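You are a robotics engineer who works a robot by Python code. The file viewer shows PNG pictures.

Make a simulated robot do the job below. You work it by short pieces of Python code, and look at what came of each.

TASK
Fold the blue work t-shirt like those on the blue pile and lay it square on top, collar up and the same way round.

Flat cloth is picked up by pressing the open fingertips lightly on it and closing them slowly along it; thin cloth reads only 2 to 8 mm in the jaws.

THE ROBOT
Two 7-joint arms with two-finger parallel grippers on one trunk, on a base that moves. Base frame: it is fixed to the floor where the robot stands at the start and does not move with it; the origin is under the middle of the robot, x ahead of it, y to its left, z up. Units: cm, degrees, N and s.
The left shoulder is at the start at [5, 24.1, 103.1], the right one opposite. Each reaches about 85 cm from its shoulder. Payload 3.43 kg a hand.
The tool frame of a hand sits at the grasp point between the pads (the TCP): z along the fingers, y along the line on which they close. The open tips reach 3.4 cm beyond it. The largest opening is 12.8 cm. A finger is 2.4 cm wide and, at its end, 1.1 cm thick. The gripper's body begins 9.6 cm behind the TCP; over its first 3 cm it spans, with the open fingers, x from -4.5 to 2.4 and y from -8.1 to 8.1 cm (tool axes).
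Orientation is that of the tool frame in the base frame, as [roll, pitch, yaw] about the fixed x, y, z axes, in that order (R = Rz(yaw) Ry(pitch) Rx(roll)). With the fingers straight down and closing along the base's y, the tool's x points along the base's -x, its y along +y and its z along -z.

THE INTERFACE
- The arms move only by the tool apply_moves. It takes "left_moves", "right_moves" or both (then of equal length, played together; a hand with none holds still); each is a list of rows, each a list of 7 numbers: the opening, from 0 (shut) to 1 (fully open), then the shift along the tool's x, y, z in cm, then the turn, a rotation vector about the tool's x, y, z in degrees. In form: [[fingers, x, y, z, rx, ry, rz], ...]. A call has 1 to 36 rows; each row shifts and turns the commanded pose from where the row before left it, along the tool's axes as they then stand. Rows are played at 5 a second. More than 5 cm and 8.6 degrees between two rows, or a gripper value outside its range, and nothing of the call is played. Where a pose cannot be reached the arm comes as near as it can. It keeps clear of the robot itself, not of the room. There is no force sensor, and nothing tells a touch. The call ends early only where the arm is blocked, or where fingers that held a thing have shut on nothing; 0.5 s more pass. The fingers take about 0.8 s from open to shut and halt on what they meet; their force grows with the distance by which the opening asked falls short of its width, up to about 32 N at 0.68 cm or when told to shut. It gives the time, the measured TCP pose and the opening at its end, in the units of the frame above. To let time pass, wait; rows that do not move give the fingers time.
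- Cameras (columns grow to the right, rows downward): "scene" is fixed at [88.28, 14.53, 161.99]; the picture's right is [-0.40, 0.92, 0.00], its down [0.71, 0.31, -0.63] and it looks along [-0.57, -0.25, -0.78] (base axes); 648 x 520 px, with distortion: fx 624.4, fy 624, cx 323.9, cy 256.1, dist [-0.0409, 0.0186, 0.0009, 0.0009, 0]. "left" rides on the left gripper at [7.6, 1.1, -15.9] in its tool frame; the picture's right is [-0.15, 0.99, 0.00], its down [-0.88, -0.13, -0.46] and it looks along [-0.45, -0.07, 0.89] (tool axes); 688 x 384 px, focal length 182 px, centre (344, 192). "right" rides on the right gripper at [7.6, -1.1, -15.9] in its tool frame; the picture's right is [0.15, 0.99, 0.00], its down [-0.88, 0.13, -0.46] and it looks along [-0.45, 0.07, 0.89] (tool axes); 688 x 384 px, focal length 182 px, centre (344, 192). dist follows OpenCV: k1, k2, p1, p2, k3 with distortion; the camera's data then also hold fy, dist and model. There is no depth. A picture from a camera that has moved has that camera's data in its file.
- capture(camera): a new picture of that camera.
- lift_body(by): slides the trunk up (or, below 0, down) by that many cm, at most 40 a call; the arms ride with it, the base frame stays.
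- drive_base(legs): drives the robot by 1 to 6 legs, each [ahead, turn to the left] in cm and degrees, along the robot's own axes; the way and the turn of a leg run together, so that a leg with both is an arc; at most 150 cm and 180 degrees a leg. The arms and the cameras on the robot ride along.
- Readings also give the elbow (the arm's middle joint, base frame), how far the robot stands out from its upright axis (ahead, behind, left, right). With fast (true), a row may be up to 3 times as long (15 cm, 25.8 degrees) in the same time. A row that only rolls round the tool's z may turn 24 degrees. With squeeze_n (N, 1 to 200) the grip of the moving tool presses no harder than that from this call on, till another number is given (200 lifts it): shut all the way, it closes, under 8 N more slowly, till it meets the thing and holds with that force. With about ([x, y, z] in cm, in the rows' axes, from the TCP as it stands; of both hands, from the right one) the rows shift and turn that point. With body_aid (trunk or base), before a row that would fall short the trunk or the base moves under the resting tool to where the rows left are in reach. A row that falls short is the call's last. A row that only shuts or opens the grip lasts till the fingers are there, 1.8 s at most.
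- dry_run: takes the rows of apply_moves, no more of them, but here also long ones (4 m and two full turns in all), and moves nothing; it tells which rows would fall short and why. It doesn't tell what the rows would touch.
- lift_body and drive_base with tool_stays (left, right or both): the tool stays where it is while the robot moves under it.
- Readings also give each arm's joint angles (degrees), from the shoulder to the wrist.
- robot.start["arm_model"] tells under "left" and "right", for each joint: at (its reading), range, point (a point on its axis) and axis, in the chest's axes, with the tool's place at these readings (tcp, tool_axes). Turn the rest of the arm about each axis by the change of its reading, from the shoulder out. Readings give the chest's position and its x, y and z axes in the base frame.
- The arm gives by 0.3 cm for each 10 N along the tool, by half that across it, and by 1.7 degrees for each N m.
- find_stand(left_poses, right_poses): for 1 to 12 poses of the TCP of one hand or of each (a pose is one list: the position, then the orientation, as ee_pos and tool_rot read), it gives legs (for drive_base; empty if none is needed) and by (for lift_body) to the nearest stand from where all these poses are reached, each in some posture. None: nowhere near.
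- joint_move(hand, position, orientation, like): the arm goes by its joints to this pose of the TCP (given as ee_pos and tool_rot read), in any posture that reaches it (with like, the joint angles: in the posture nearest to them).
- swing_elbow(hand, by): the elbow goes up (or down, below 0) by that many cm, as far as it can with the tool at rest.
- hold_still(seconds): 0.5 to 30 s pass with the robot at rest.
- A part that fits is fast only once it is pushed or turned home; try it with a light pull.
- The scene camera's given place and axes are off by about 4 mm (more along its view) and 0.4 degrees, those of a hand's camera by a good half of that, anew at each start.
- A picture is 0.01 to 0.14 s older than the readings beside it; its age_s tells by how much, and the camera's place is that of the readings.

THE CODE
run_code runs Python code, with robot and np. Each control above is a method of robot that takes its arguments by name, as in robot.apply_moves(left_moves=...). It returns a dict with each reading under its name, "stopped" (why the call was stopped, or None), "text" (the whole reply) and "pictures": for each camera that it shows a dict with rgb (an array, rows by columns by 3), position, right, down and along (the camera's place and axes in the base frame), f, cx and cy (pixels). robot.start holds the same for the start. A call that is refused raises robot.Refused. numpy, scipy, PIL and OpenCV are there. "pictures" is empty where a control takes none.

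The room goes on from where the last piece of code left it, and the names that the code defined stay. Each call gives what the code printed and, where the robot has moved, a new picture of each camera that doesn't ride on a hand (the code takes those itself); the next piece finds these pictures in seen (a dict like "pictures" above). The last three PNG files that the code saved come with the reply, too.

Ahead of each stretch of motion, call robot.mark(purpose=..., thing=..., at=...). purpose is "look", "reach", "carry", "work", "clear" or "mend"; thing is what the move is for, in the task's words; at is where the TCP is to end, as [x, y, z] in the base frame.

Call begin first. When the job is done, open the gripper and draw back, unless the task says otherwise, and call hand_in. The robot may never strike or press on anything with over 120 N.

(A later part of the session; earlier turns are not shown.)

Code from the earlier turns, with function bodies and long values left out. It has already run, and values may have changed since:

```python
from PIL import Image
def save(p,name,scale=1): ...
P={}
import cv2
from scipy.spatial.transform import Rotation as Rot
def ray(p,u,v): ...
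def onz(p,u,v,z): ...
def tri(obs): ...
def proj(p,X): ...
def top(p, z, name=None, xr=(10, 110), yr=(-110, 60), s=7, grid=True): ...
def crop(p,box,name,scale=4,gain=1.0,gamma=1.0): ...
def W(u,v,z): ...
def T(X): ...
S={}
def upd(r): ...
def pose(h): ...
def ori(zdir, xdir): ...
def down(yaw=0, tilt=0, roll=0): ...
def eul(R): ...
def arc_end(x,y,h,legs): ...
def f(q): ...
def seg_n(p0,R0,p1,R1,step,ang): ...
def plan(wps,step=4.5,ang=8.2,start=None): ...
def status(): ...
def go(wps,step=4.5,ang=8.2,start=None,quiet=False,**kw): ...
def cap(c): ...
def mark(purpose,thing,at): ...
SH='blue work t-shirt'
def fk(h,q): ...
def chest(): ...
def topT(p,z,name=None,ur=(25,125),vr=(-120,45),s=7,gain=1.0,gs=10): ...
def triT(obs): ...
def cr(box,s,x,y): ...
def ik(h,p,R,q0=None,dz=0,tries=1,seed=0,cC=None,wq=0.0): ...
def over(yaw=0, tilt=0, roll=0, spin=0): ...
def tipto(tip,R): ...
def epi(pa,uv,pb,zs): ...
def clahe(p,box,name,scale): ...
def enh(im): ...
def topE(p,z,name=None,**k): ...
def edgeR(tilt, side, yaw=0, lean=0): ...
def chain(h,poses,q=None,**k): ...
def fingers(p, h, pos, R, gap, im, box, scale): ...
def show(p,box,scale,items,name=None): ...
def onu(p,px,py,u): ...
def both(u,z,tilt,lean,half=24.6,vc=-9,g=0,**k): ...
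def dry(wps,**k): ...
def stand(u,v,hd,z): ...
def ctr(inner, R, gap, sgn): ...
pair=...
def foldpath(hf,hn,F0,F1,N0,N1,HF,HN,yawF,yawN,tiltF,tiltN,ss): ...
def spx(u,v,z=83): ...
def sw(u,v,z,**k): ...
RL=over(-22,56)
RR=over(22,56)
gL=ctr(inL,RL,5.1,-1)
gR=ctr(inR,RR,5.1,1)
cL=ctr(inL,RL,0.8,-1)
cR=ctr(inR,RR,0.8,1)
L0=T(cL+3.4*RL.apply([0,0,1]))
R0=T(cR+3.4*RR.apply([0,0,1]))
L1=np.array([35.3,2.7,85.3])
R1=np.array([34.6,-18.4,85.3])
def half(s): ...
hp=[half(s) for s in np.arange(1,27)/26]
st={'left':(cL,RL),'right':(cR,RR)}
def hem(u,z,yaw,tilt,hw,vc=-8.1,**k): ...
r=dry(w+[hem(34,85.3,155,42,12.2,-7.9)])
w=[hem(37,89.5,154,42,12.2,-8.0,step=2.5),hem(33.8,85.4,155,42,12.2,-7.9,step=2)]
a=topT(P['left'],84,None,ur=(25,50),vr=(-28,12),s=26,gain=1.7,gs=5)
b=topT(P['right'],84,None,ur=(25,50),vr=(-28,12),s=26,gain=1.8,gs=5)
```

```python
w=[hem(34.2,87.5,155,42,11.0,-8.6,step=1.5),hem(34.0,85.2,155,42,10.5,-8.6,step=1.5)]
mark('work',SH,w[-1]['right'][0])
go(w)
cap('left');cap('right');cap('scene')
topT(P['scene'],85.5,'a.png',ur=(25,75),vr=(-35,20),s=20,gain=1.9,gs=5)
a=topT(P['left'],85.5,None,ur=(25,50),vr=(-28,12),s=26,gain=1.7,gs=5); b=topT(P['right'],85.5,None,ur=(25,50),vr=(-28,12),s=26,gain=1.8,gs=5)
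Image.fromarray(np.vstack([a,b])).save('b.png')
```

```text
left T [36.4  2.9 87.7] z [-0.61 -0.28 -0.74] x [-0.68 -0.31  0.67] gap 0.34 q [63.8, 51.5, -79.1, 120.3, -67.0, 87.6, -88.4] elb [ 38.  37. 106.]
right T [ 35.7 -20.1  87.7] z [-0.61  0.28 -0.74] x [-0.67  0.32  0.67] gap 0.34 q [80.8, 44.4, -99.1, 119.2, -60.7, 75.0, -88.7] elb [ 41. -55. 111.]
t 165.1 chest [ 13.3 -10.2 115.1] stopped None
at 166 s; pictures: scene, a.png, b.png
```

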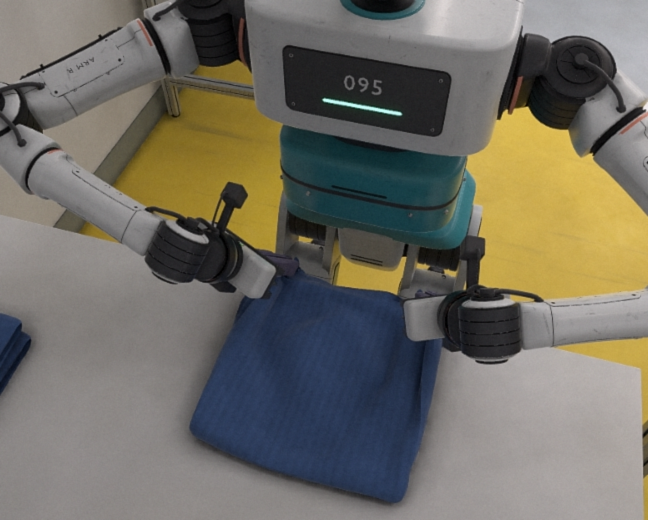

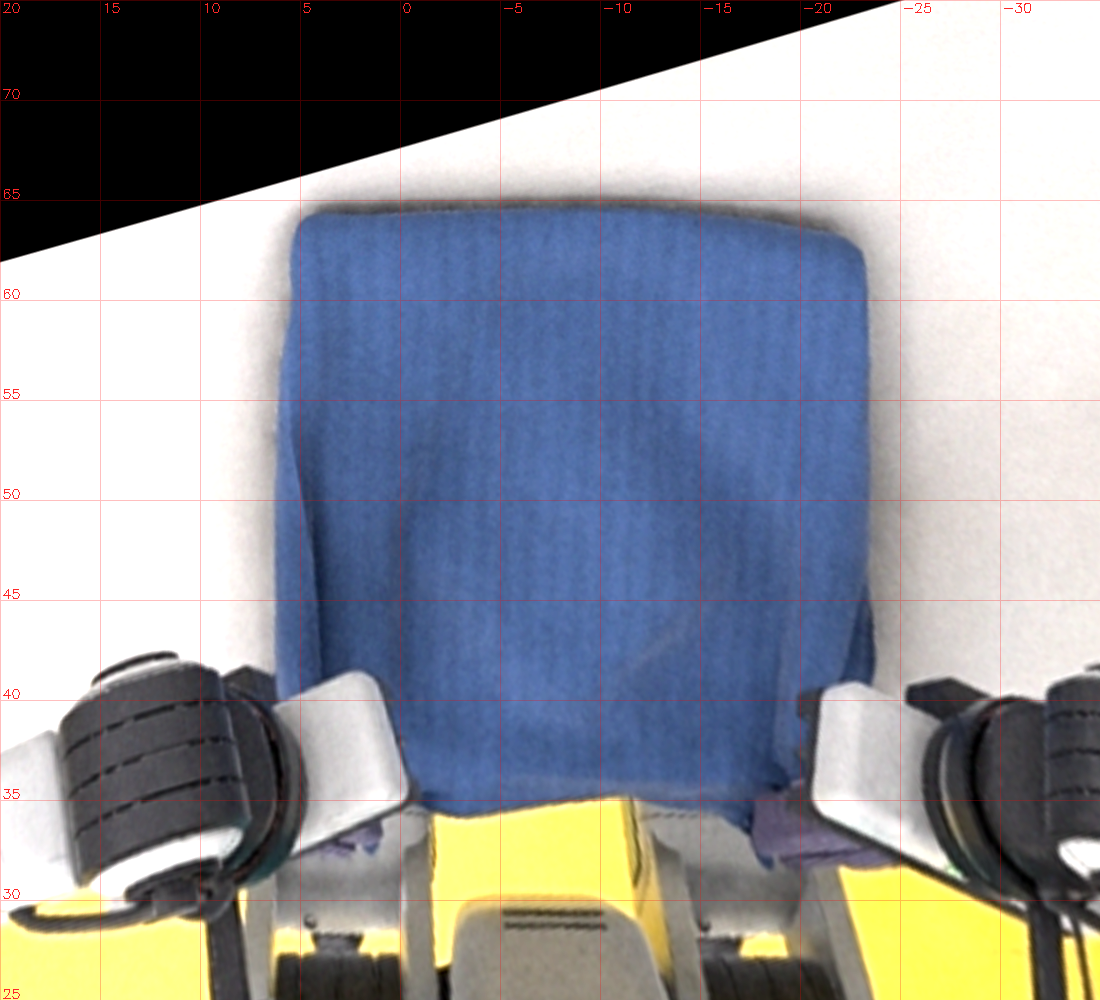

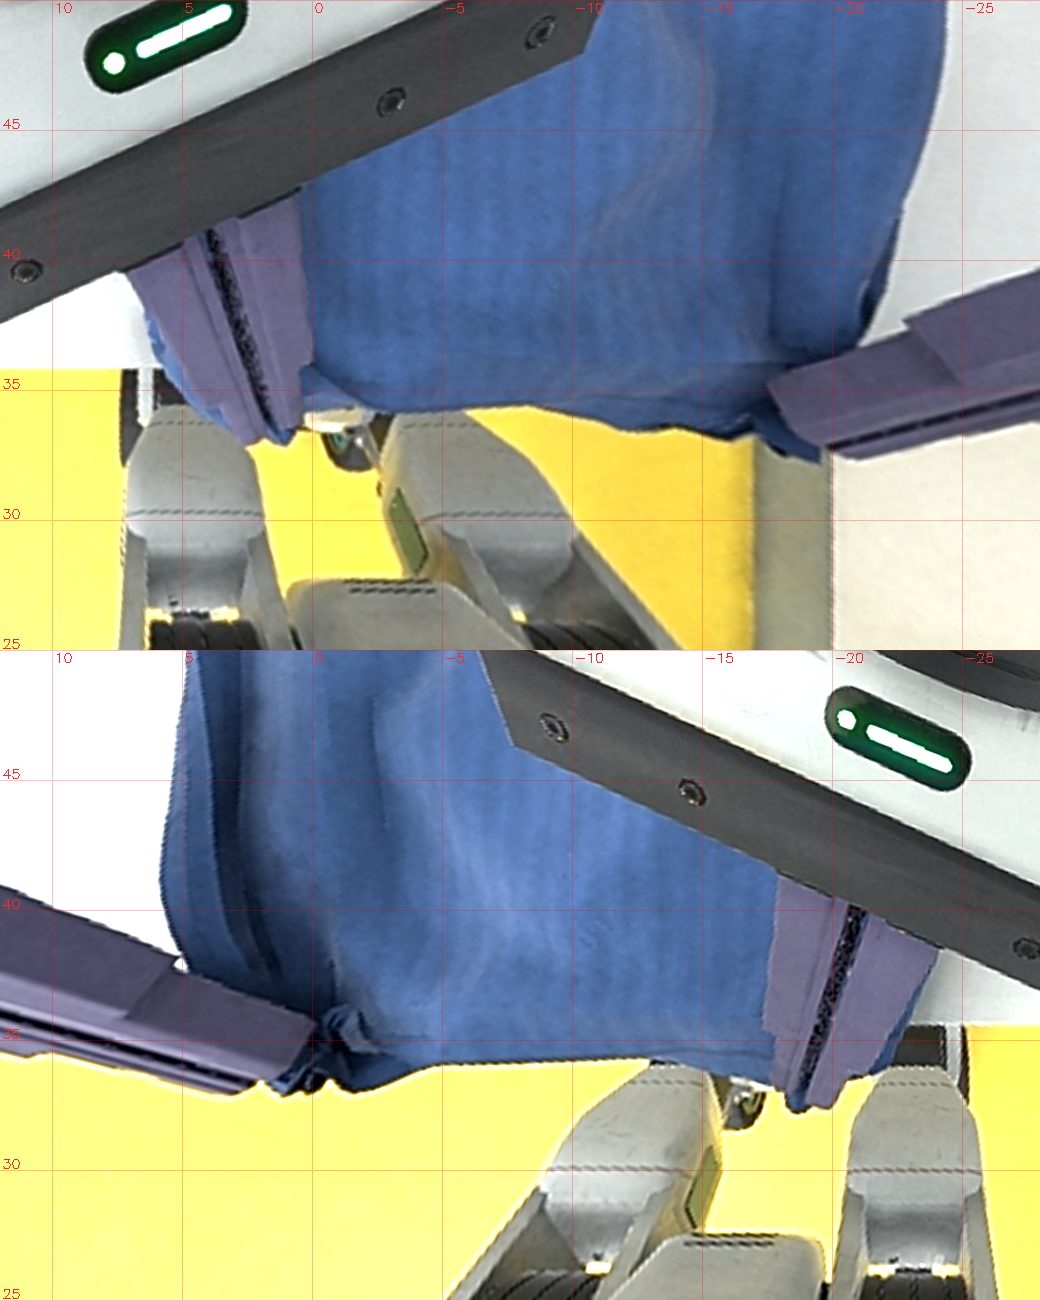

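```python
pL,RL=pose('left'); pR,RR=pose('right')
w=[{'left':(None,None,0.24),'right':(None,None,0.24),'n':3},
   {'left':(pL+W(1.5,2,6),None,0.3),'right':(pR+W(1.5,-2,6),None,0.3),'step':2.5},
   {'left':(W(52,9,102),over(-110,22),0.45),'right':(W(52,-26,102),over(110,22),0.45)}]
r=dry(w)
if 'every row' in r['text']:
    mark('clear',SH,w[-1]['right'][0])
    go(w)
    cap('left');cap('right');cap('scene');P12=dict(P)
    topT(P['scene'],85,'a.png',ur=(25,75),vr=(-35,20),s=20,gain=1.9,gs=5)
    Image.fromarray(np.vstack([np.array(clahe(P['left'],(140,0,540,200),None,3.3)),np.array(clahe(P['right'],(140,0,540,200),None,3.3))])).save('b.png')
    clahe(P['scene'],(170,240,470,520),'c.png',4)
```

```text
13 13 rows: every row is in reach
left T [ 52.1   9.  102.1] z [-0.13 -0.35 -0.93] x [-0.31 -0.87  0.37] gap 5.75 q [87.2, 58.5, -69.8, 111.2, -66.6, 94.5, -52.4] elb [ 37.  39. 115.]
right T [ 52.1 -25.9 102.1] z [-0.13  0.35 -0.93] x [-0.32  0.87  0.38] gap 5.81 q [105.6, 53.2, -92.7, 110.4, -60.3, 82.4, -53.3] elb [ 37. -58. 120.]
t 174.1 chest [ 13.3 -10.2 115.1] stopped None
at 174 s; pictures: scene, a.png, b.png, c.png
```

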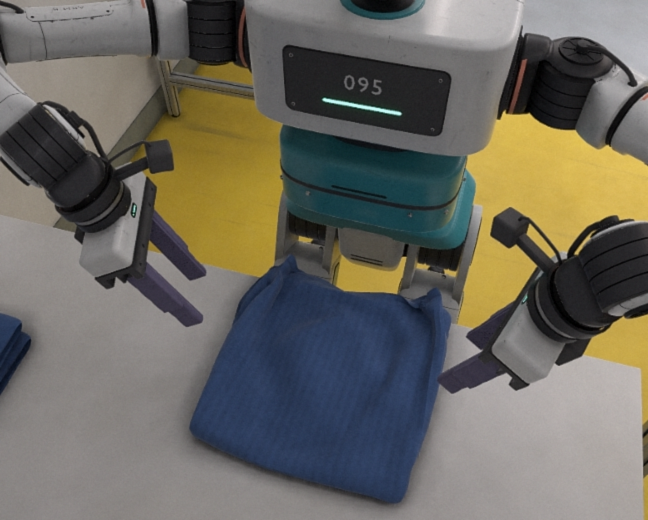

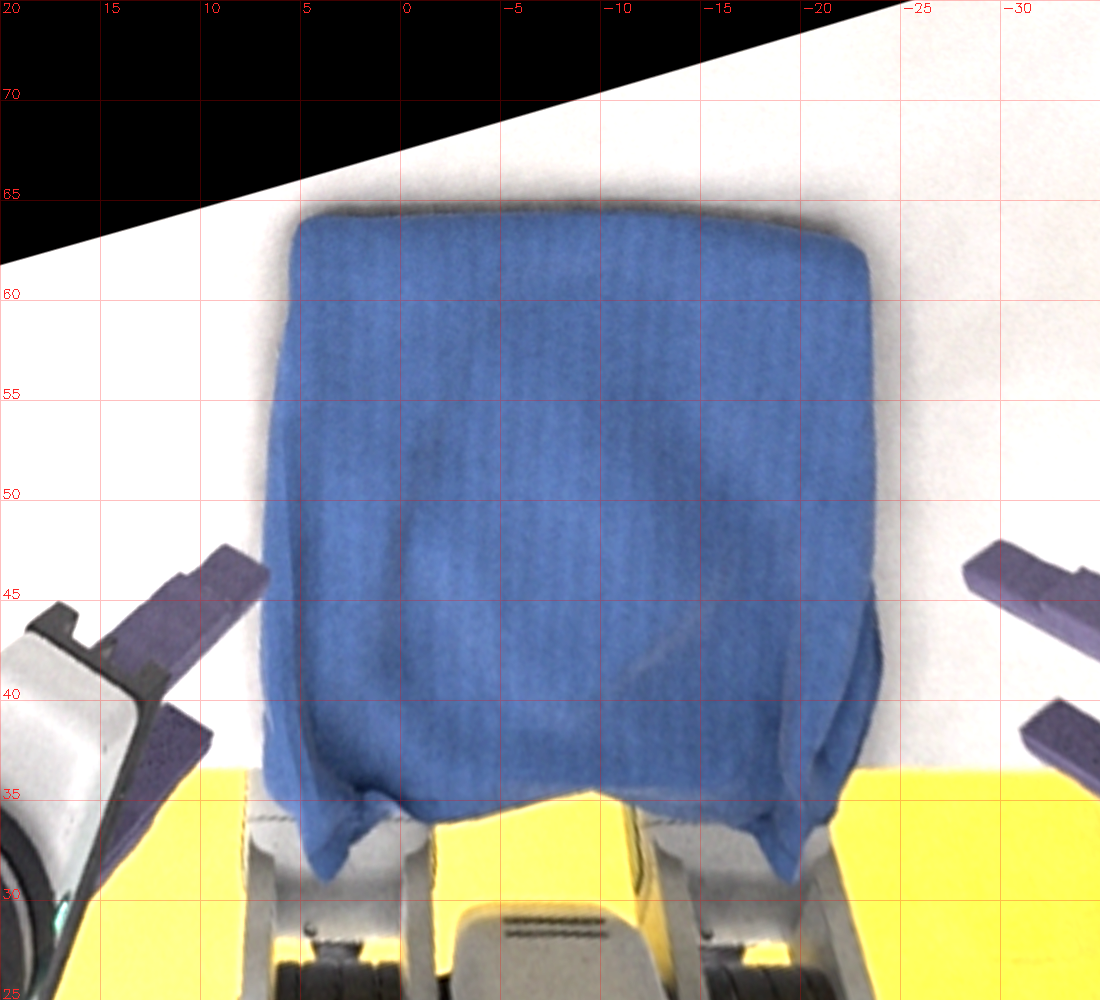

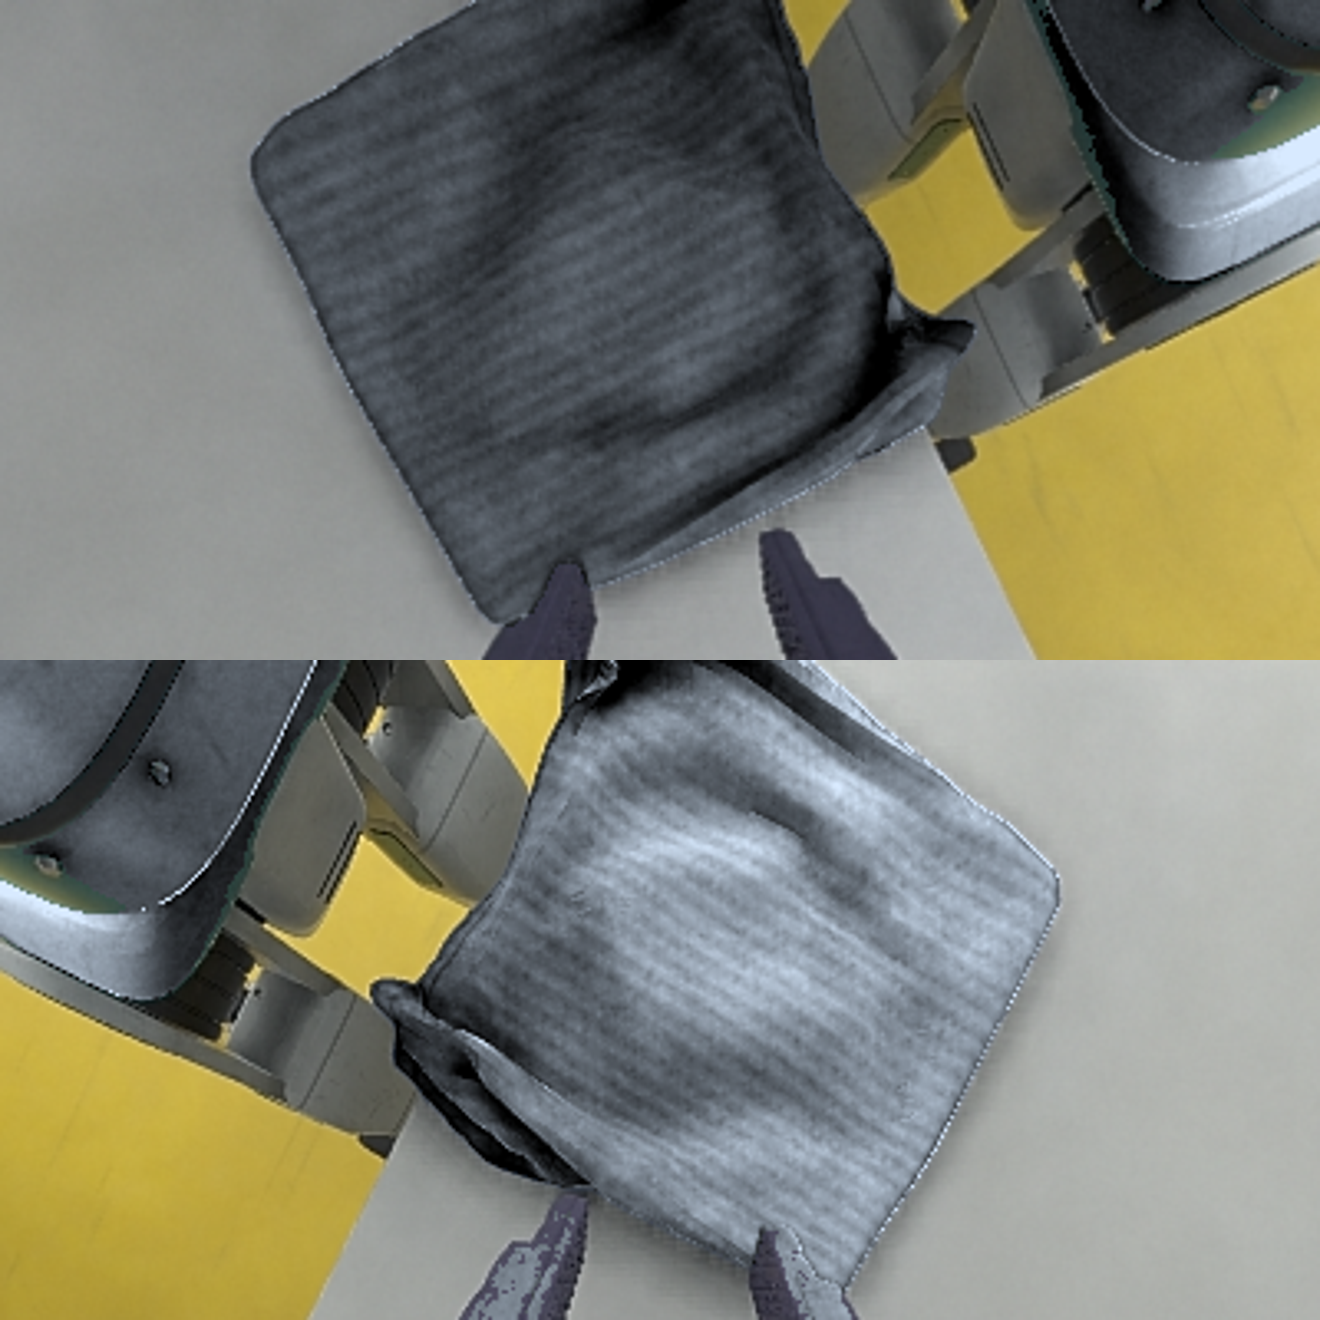

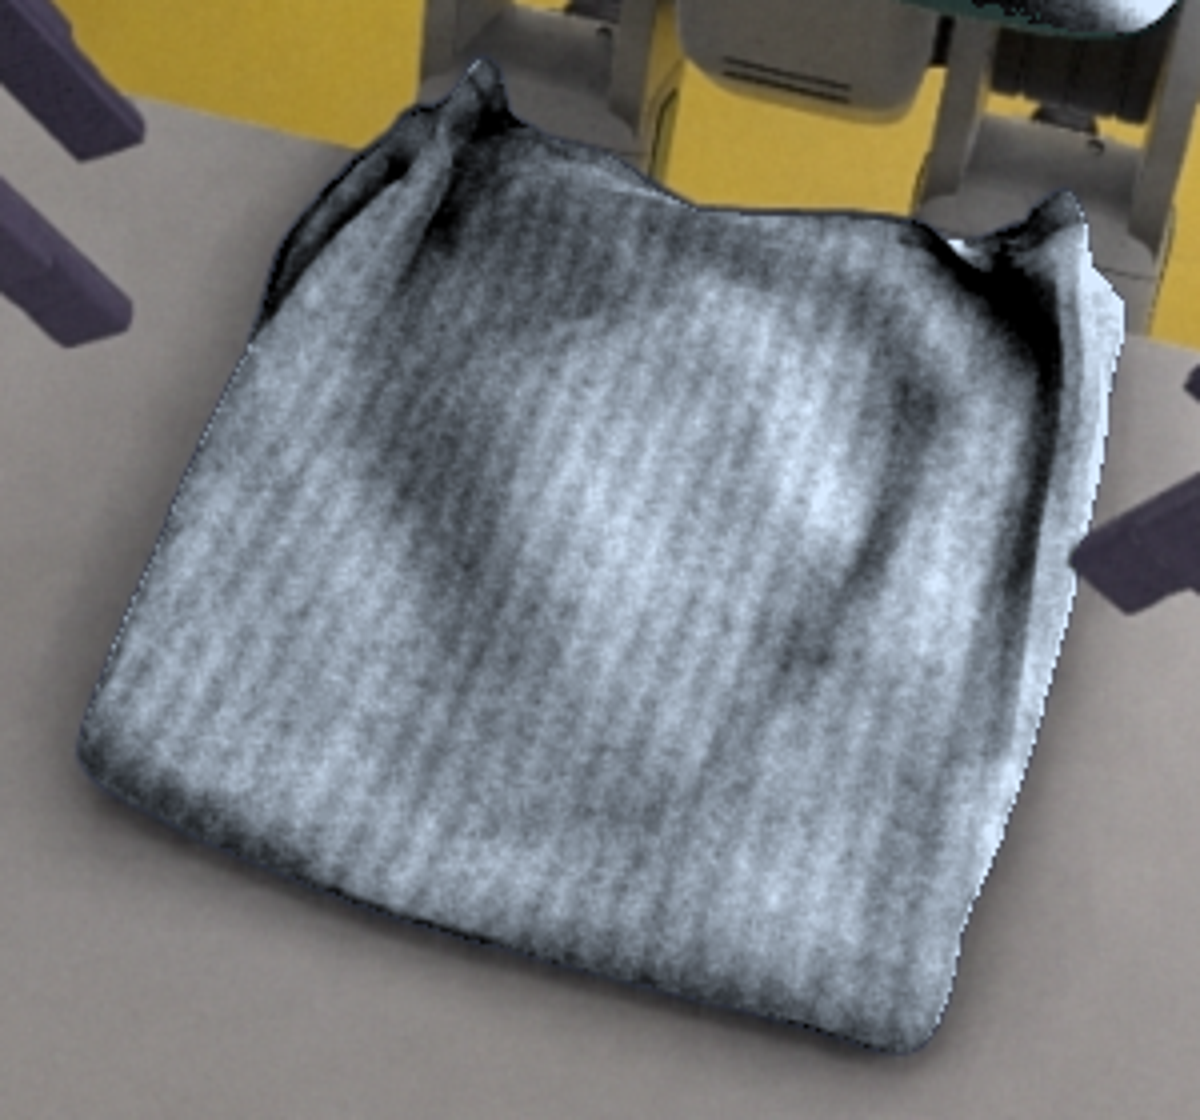

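```python
a=topT(P['left'],85,None,ur=(28,68),vr=(-12,14),s=22,gain=1.9,gs=2); b=topT(P['right'],85,None,ur=(28,68),vr=(-30,-4),s=22,gain=2.0,gs=2)
Image.fromarray(np.hstack([a,b])).save('a.png')
s12,l12,r12=P12['scene'],P12['left'],P12['right']
print(T(l12['position']),T(r12['position']))
print('ear L',triT([(s12,*cr((170,240),4,1068,192)),(l12,*cr((140,0),3.3,974,326))]))
print('ear R',triT([(s12,*cr((170,240),4,482,60)),(r12,*cr((140,0),3.3,374,990-660))]))
print('far L',triT([(s12,*cr((170,240),4,925,1045)),(l12,*cr((140,0),3.3,495,620)),(r12,*cr((140,0),3.3,1058,880-660))]))
```

```text
[ 50.68952176   8.16791186 119.71      ] [ 50.59872455 -25.18258673 119.71      ]
ear L (array([34.1,  3.7, 89.3]), [0.17, 0.17])
ear R (array([ 31.2, -19.7,  84.8]), [0.3, 0.3])
far L (array([63. ,  4.9, 83.7]), [0.35, 0.44, 0.45])
at 174 s; pictures: a.png
```

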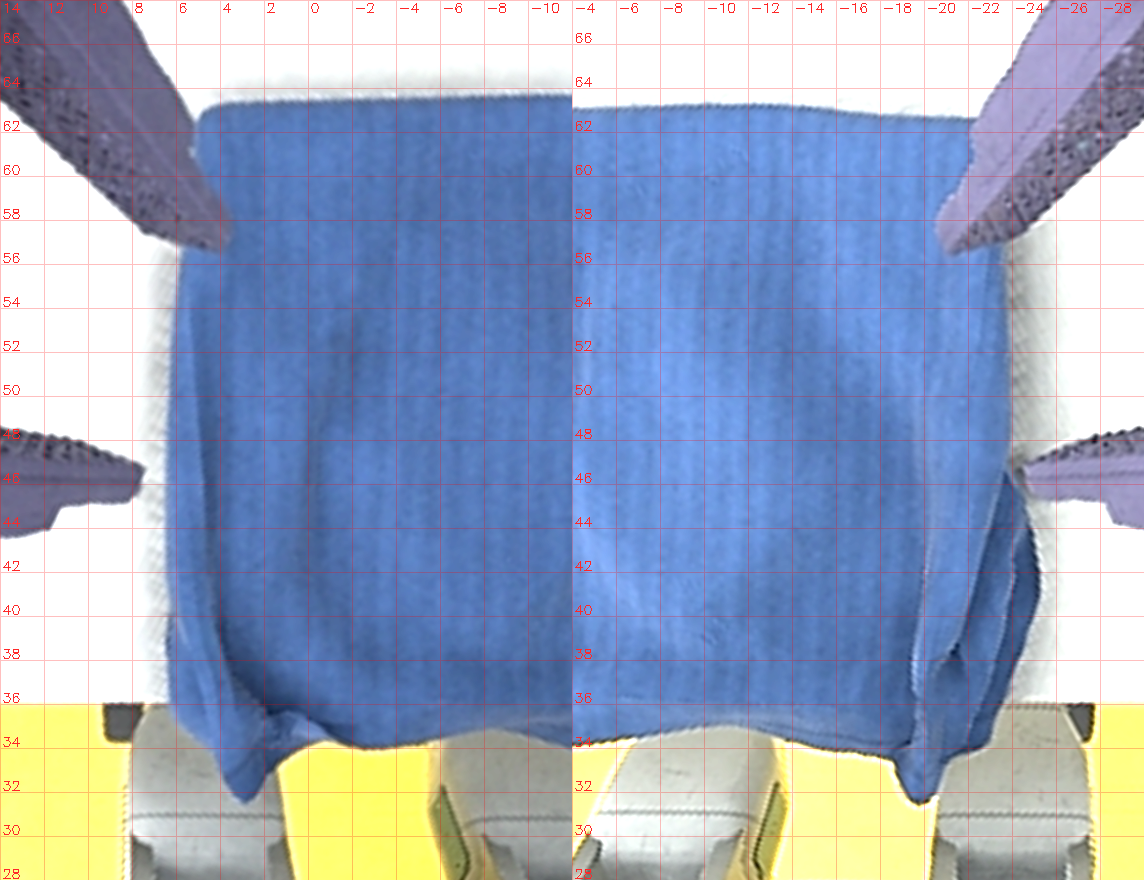

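```python
def zoom(p,box,sc,lo=None,hi=None,g=0.9):
    a=p['rgb'][box[1]:box[3],box[0]:box[2]].astype(float)
    m=(a[...,2]-a[...,0])>18; gg=a[...,2]*0.6+a[...,1]*0.4
    l,h=np.percentile(gg[m],[0.5,98]); l=l*0.8
    o=np.clip((gg-l)/(h-l),0,1)**g*255; o=np.stack([o*0.8,o*0.9,o],-1); o[~m]=a[~m]
    return cv2.resize(o.astype(np.uint8),None,fx=sc,fy=sc,interpolation=cv2.INTER_CUBIC)
Image.fromarray(np.hstack([zoom(r12,(245,88,335,178),9),zoom(s12,(220,250,310,340),9)])).save('a.png')
Image.fromarray(np.hstack([zoom(l12,(350,85,440,175),9),zoom(s12,(380,280,470,370),9)])).save('b.png')
Image.fromarray(np.hstack([zoom(l12,(250,0,400,60),6),zoom(r12,(290,0,440,60),6)])).save('c.png')
```

```text
at 174 s; pictures: a.png, b.png, c.png
```

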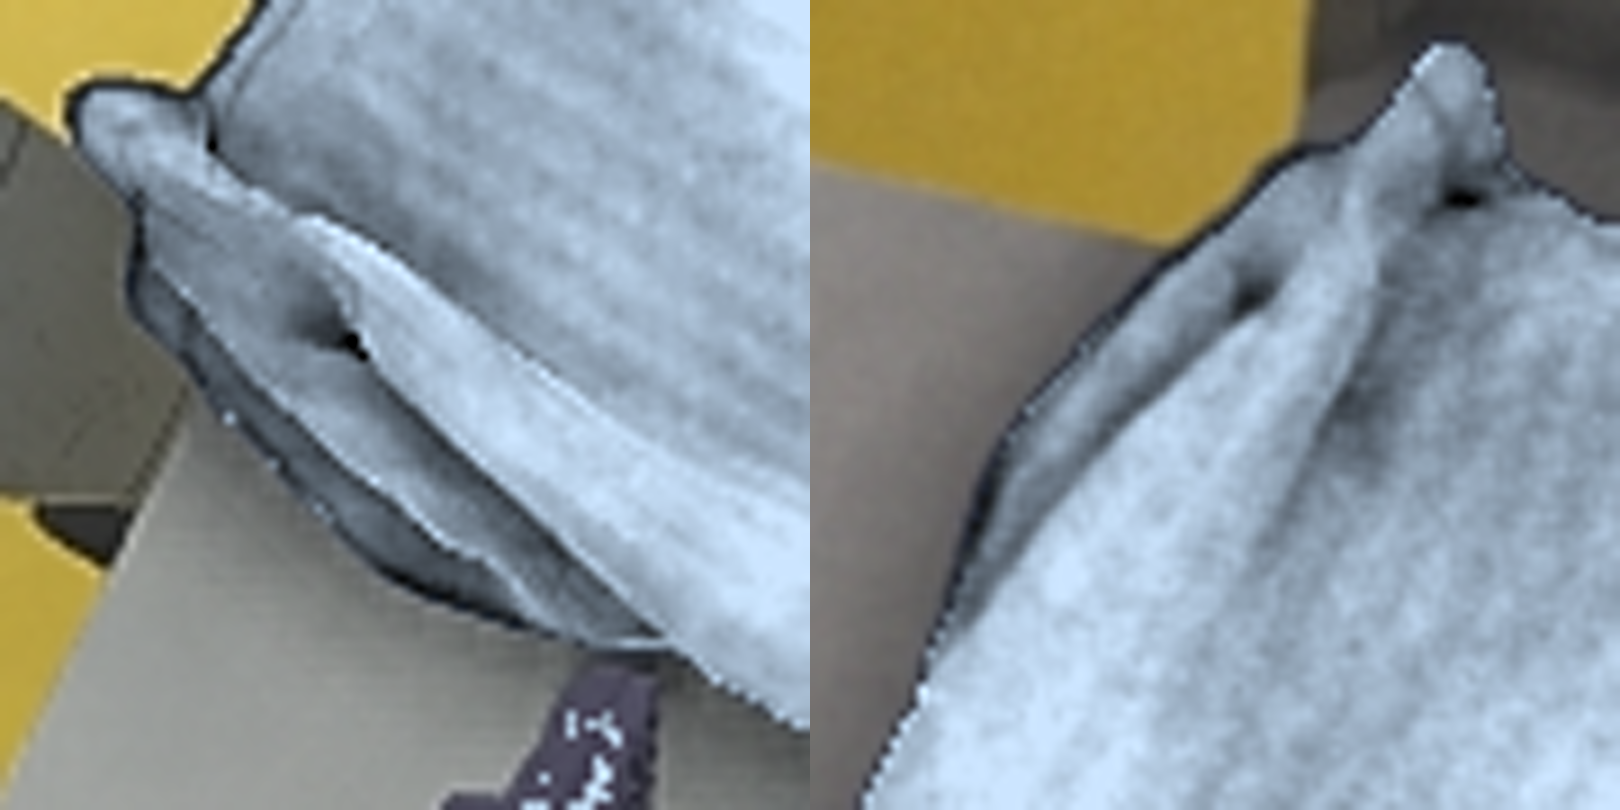

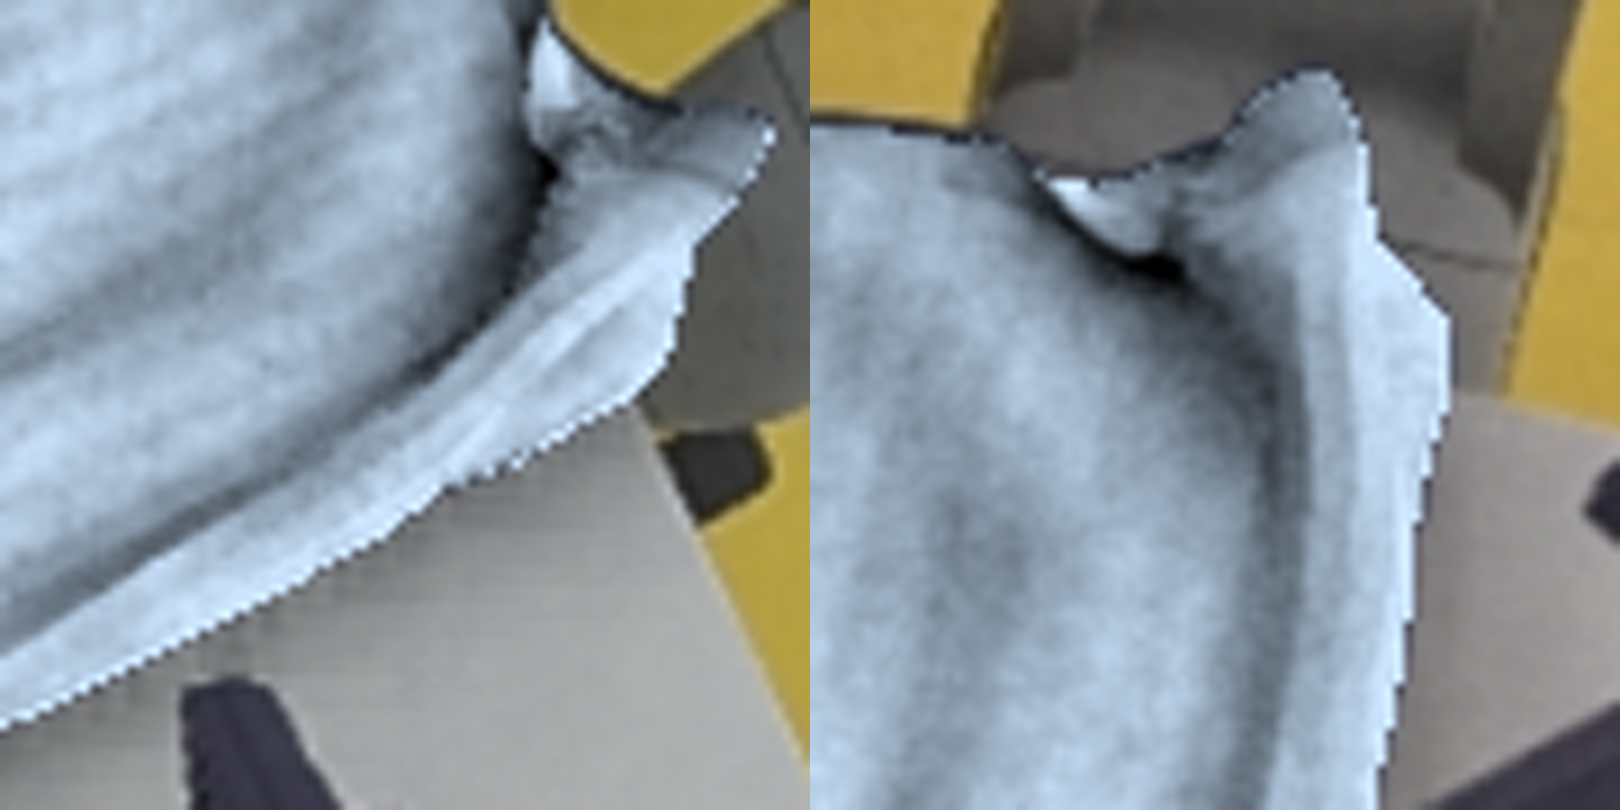

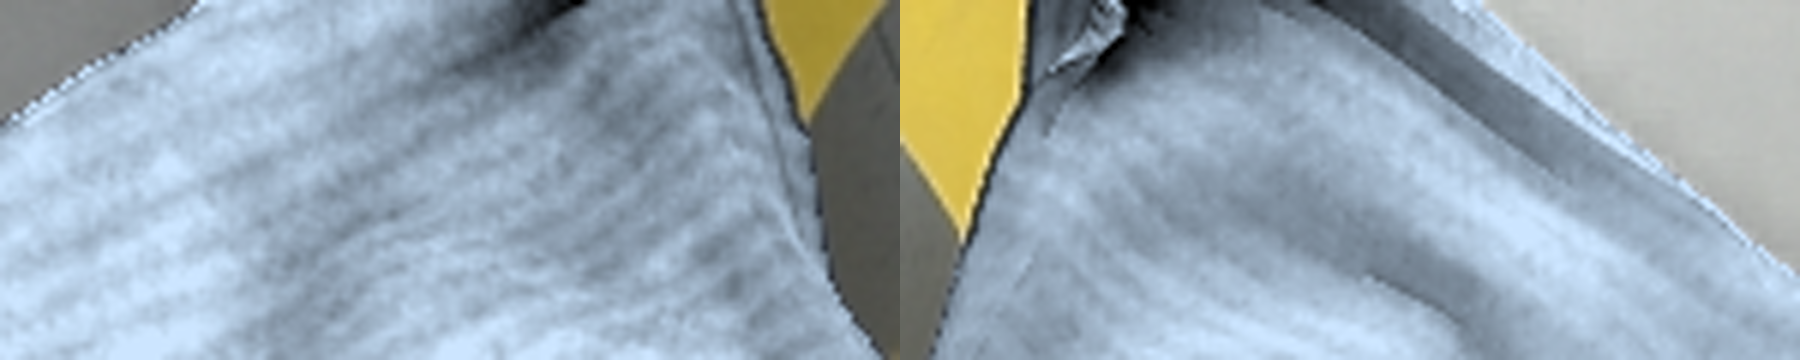

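```python
print('R kink',triT([(r12,*cr((245,88),9,300,218)),(s12,*cr((220,250),9,550,210))]))
print('R hole',triT([(r12,*cr((245,88),9,352,343)),(s12,*cr((220,250),9,440,295))]))
print('R notch',triT([(r12,*cr((245,88),9,212,135)),(s12,*cr((220,250),9,652,198))]))
print('R ear',triT([(r12,*cr((245,88),9,70,105)),(s12,*cr((220,250),9,635,45))]))
print('L ear',triT([(l12,*cr((350,85),9,775,130)),(s12,*cr((380,280),9,510,72))]))
print('L curl',triT([(l12,*cr((350,85),9,545,30)),(s12,*cr((380,280),9,230,180))]))
print('L hole',triT([(l12,*cr((350,85),9,545,170)),(s12,*cr((380,280),9,355,268))]))
print('L shoulder',triT([(l12,*cr((350,85),9,670,355)),(s12,*cr((380,280),9,640,318))]))
for nm,pts in(('left by r12',[(r12,*cr((290,0),6,450,40)),]),):
    for z in(85,86,87,88): print(z,T(onz(r12,*cr((290,0),6,1400-900,50),z)).round(1),T(onz(l12,*cr((250,0),6,545,15),z)).round(1))
```

```text
R kink (array([ 36.5, -19.6,  86.5]), [0.53, 0.53])
R hole (array([ 38.1, -21.1,  85.7]), [0.55, 0.55])
R notch (array([ 33.3, -18.7,  83.5]), [0.19, 0.19])
R ear (array([ 31.1, -19.7,  84.7]), [0.26, 0.26])
L ear (array([33.5,  3.7, 88.5]), [0.12, 0.12])
L curl (array([35.3, -0.4, 86.4]), [0.13, 0.13])
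L hole (array([36.3,  1.9, 86.1]), [0.13, 0.13])
L shoulder (array([35.6,  6.4, 85.6]), [0.34, 0.34])
85 [43.1  4.3 85. ] [ 38.9 -19.5  85. ]
86 [43.3  3.5 86. ] [ 39.2 -18.7  86. ]
87 [43.5  2.6 87. ] [ 39.6 -17.9  87. ]
88 [43.7  1.8 88. ] [ 39.9 -17.1  88. ]
at 174 s; pictures: none, as the robot has not moved
```

```python
def leanR(R,a): return Rot.from_rotvec(np.radians(a)*W(1,0,0))*R
Rr=leanR(over(172,22),5)
g=tipto(W(36.2,-19.8,84.8),Rr)
w=[{'right':(g-6*Rr.apply([0,0,1]),Rr,0.26)},{'right':(g,Rr,0.26),'step':2}]
def tk(u,v,z,a,h='right',yaw=172,**k):
    R=leanR(over(yaw,22),a); return {h:(tipto(W(u,v,z),R),R,0),**k}
w2=[tk(37,-18,90,12,step=2.5),tk(38,-13,94.5,25,step=2.5)]
w3=[tk(37.5,-13.5,91,30,step=2),tk(36.8,-17,88,33,step=2),tk(36.2,-19.8,85.4,35,step=2)]
r=dry(w+w2+w3)
if 'every row' in r['text']:
    mark('mend',SH,g)
    go(w)
    cap('right'); a=zoom(P['right'],(240,80,450,240),4)
    go([{'right':(None,None,0),'n':4},{'right':(None,None,0),'n':1}])
    cap('right'); b=zoom(P['right'],(240,80,450,240),4)
    Image.fromarray(np.hstack([a,b])).save('a.png')
```

```text
24 24 rows: every row is in reach
left T [ 52.    8.9 102. ] z [-0.13 -0.35 -0.93] x [-0.31 -0.87  0.37] gap 5.75 q [87.2, 58.5, -69.8, 111.2, -66.6, 94.4, -52.5] elb [ 37.  39. 115.]
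right T [ 37.3 -20.3  87.9] z [-0.37  0.13 -0.92] x [-0.92  0.09  0.38] gap 3.33 q [88.0, 39.7, -99.6, 127.3, -75.1, 76.4, -89.7] elb [ 43. -53. 114.]
t 176.6 chest [ 13.3 -10.2 115.1] stopped None
left T [ 52.   9. 102.] z [-0.13 -0.35 -0.93] x [-0.31 -0.87  0.37] gap 5.75 q [87.2, 58.5, -69.8, 111.2, -66.6, 94.4, -52.5] elb [ 37.  39. 115.]
right T [ 37.4 -20.3  88. ] z [-0.37  0.13 -0.92] x [-0.92  0.09  0.38] gap 0.34 q [88.0, 39.8, -99.5, 127.3, -75.1, 76.4, -89.7] elb [ 43. -53. 114.]
t 179.7 chest [ 13.3 -10.2 115.1] stopped None
at 180 s; pictures: scene, a.png
```

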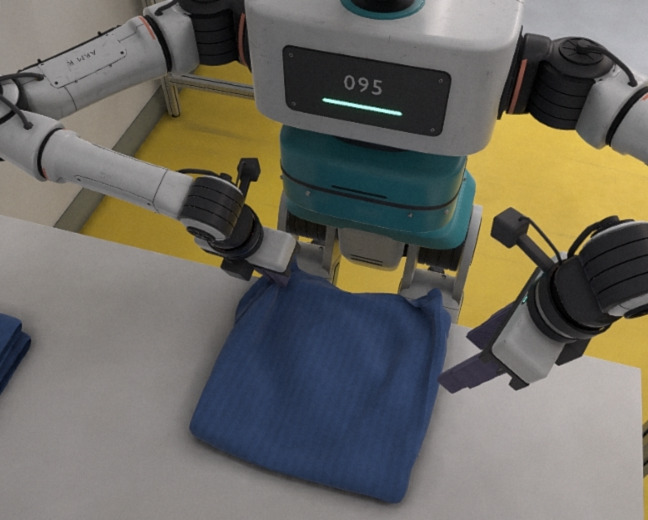

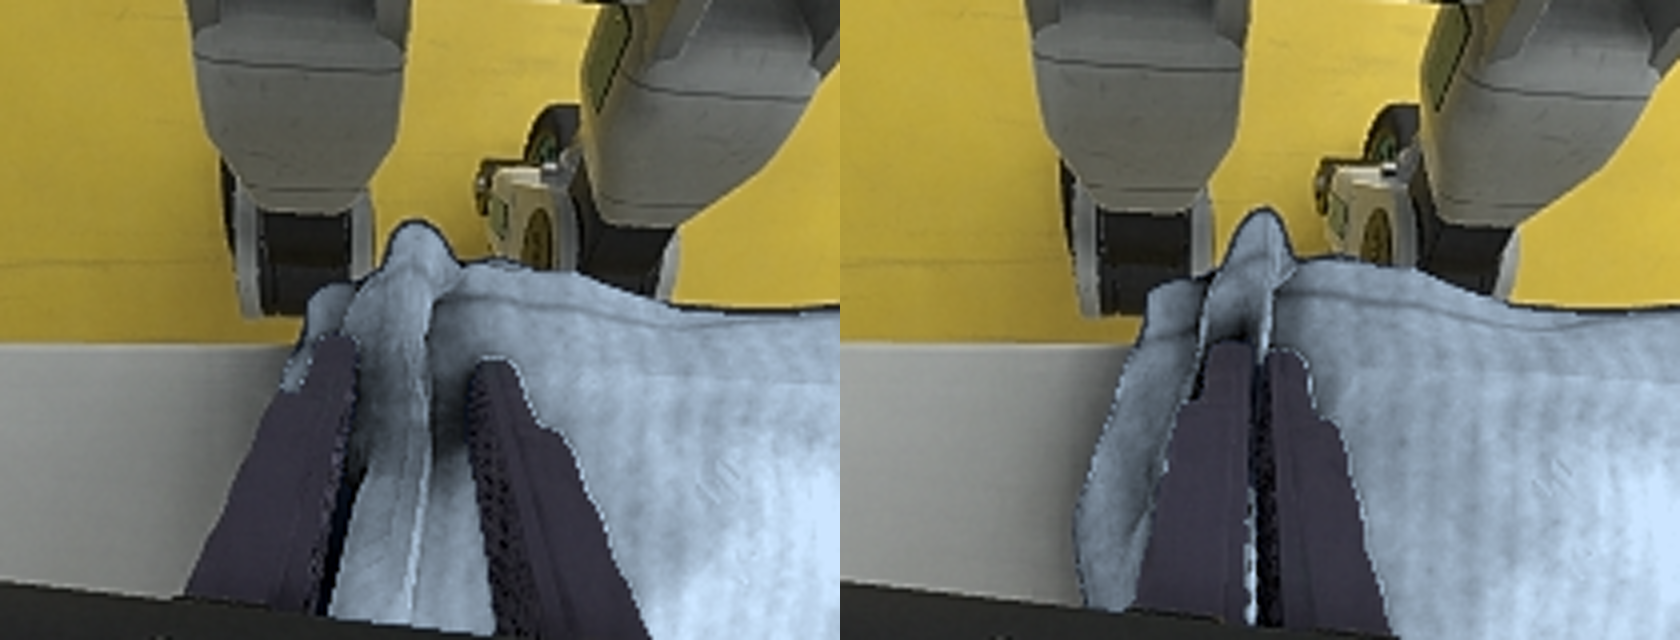

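```python
mark('mend',SH,w2[-1]['right'][0])
go(w2)
cap('right');cap('left');cap('scene')
crop(P['right'],(170,40,520,250),'a.png',4,1.8); crop(P['left'],(230,0,500,170),'b.png',5,1.8); crop(P['scene'],(170,220,470,520),'c.png',3.5,1.9)
```

```text
left T [ 52.   9. 102.] z [-0.13 -0.35 -0.93] x [-0.31 -0.87  0.37] gap 5.75 q [87.2, 58.5, -69.7, 111.2, -66.6, 94.5, -52.4] elb [ 37.  39. 115.]
right T [ 39.3 -14.5  97.2] z [-0.38  0.44 -0.82] x [-0.92 -0.05  0.4 ] gap 0.34 q [89.5, 42.6, -86.4, 124.9, -60.8, 70.4, -99.6] elb [ 42. -54. 115.]
t 181.3 chest [ 13.3 -10.2 115. ] stopped None
at 182 s; pictures: scene, a.png, b.png, c.png
```

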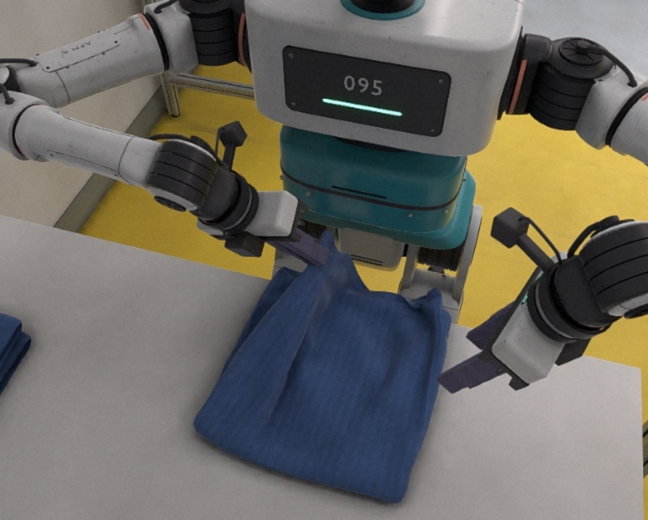

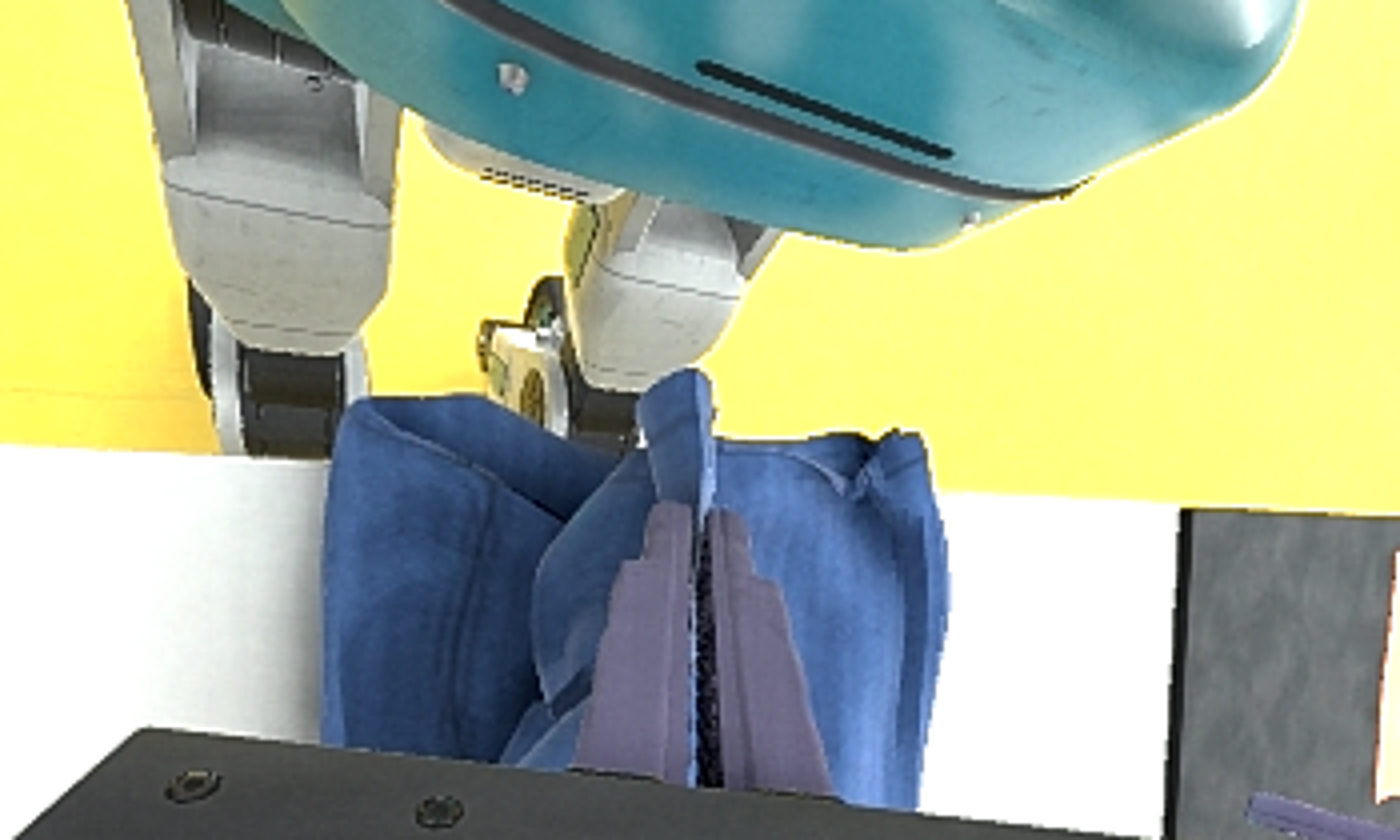

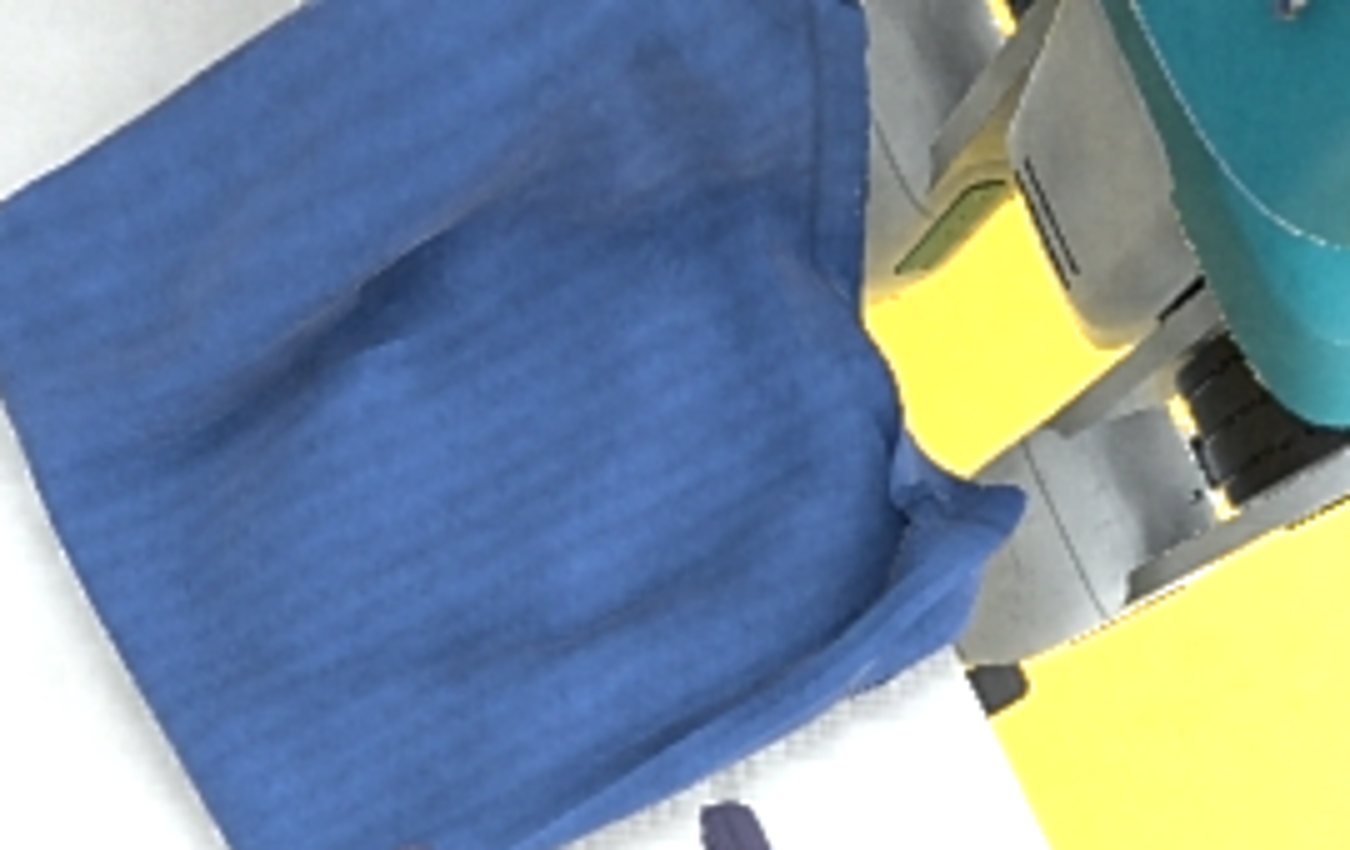

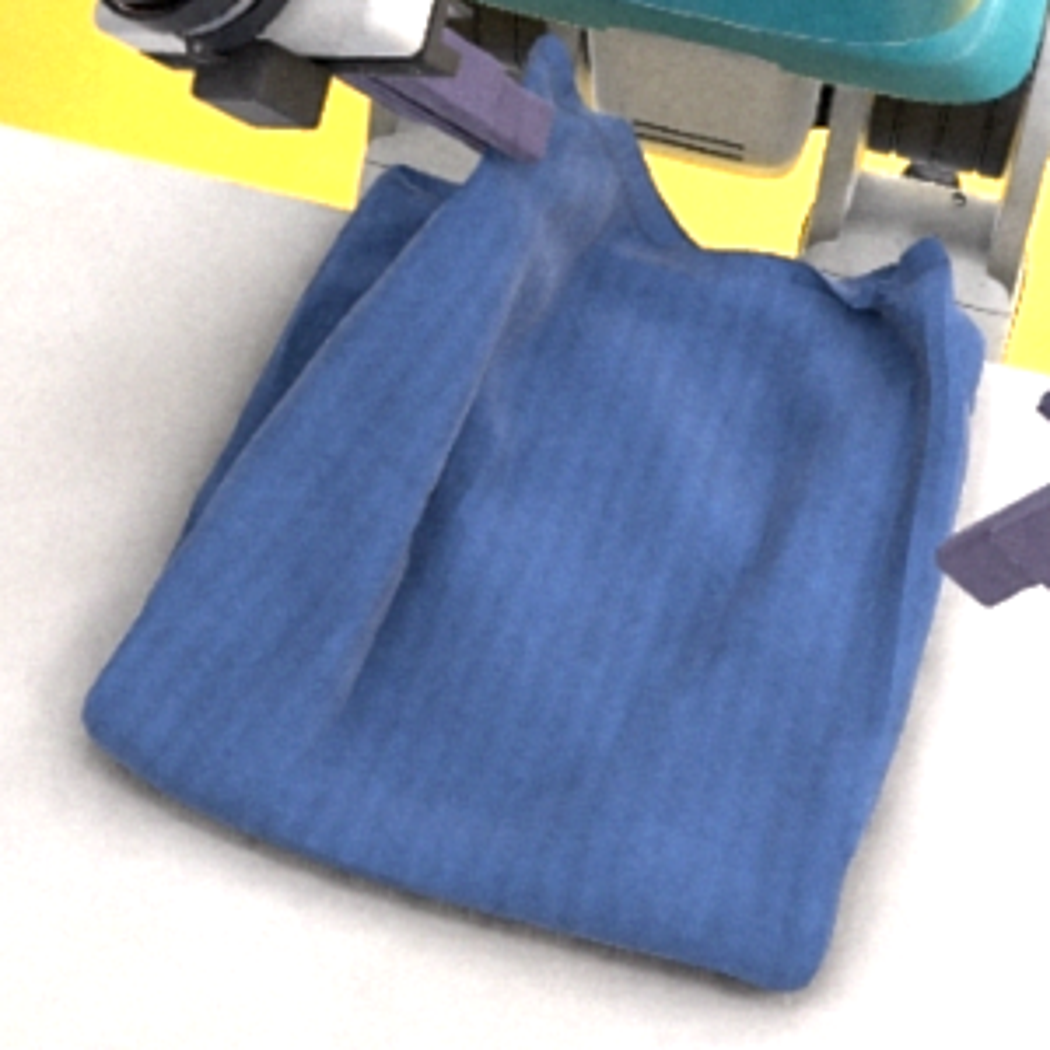

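```python
for z in(85,87,89): print([T(onz(P['right'],*cr((170,40),4,x,y),z)).round(1).tolist() for x,y in((535,600),(565,520),(552,712))])
w3=[tk(37.3,-11.8,92,32,step=2),tk(37,-13,89,36,step=1.6),tk(36.5,-17,87,38,step=2),tk(36.0,-20.2,85.6,40,step=2)]
r=dry(w3)
if 'every row' in r['text']:
    mark('mend',SH,w3[-1]['right'][0])
    go(w3)
    cap('right');cap('left');cap('scene')
    crop(P['right'],(170,40,520,250),'a.png',4,1.8); crop(P['scene'],(170,220,470,520),'c.png',3.5,1.9)
```

```text
[[40.2, -15.0, 85.0], [37.1, -13.7, 85.0], [44.7, -14.4, 85.0]]
[[40.1, -15.6, 87.0], [37.2, -14.4, 87.0], [44.2, -15.0, 87.0]]
[[39.9, -16.1, 89.0], [37.2, -15.0, 89.0], [43.8, -15.6, 89.0]]
10 10 rows: every row is in reach
left T [ 52.   9. 102.] z [-0.13 -0.35 -0.93] x [-0.31 -0.87  0.37] gap 5.75 q [87.2, 58.5, -69.7, 111.2, -66.6, 94.5, -52.5] elb [ 37.  39. 115.]
right T [ 37.3 -22.4  87.9] z [-0.37  0.64 -0.68] x [-0.92 -0.14  0.37] gap 0.34 q [67.0, 67.7, -88.6, 128.3, -63.2, 60.2, -135.2] elb [ 30. -62. 110.]
t 184.5 chest [ 13.3 -10.2 115. ] stopped None
at 185 s; pictures: scene, a.png, c.png
```

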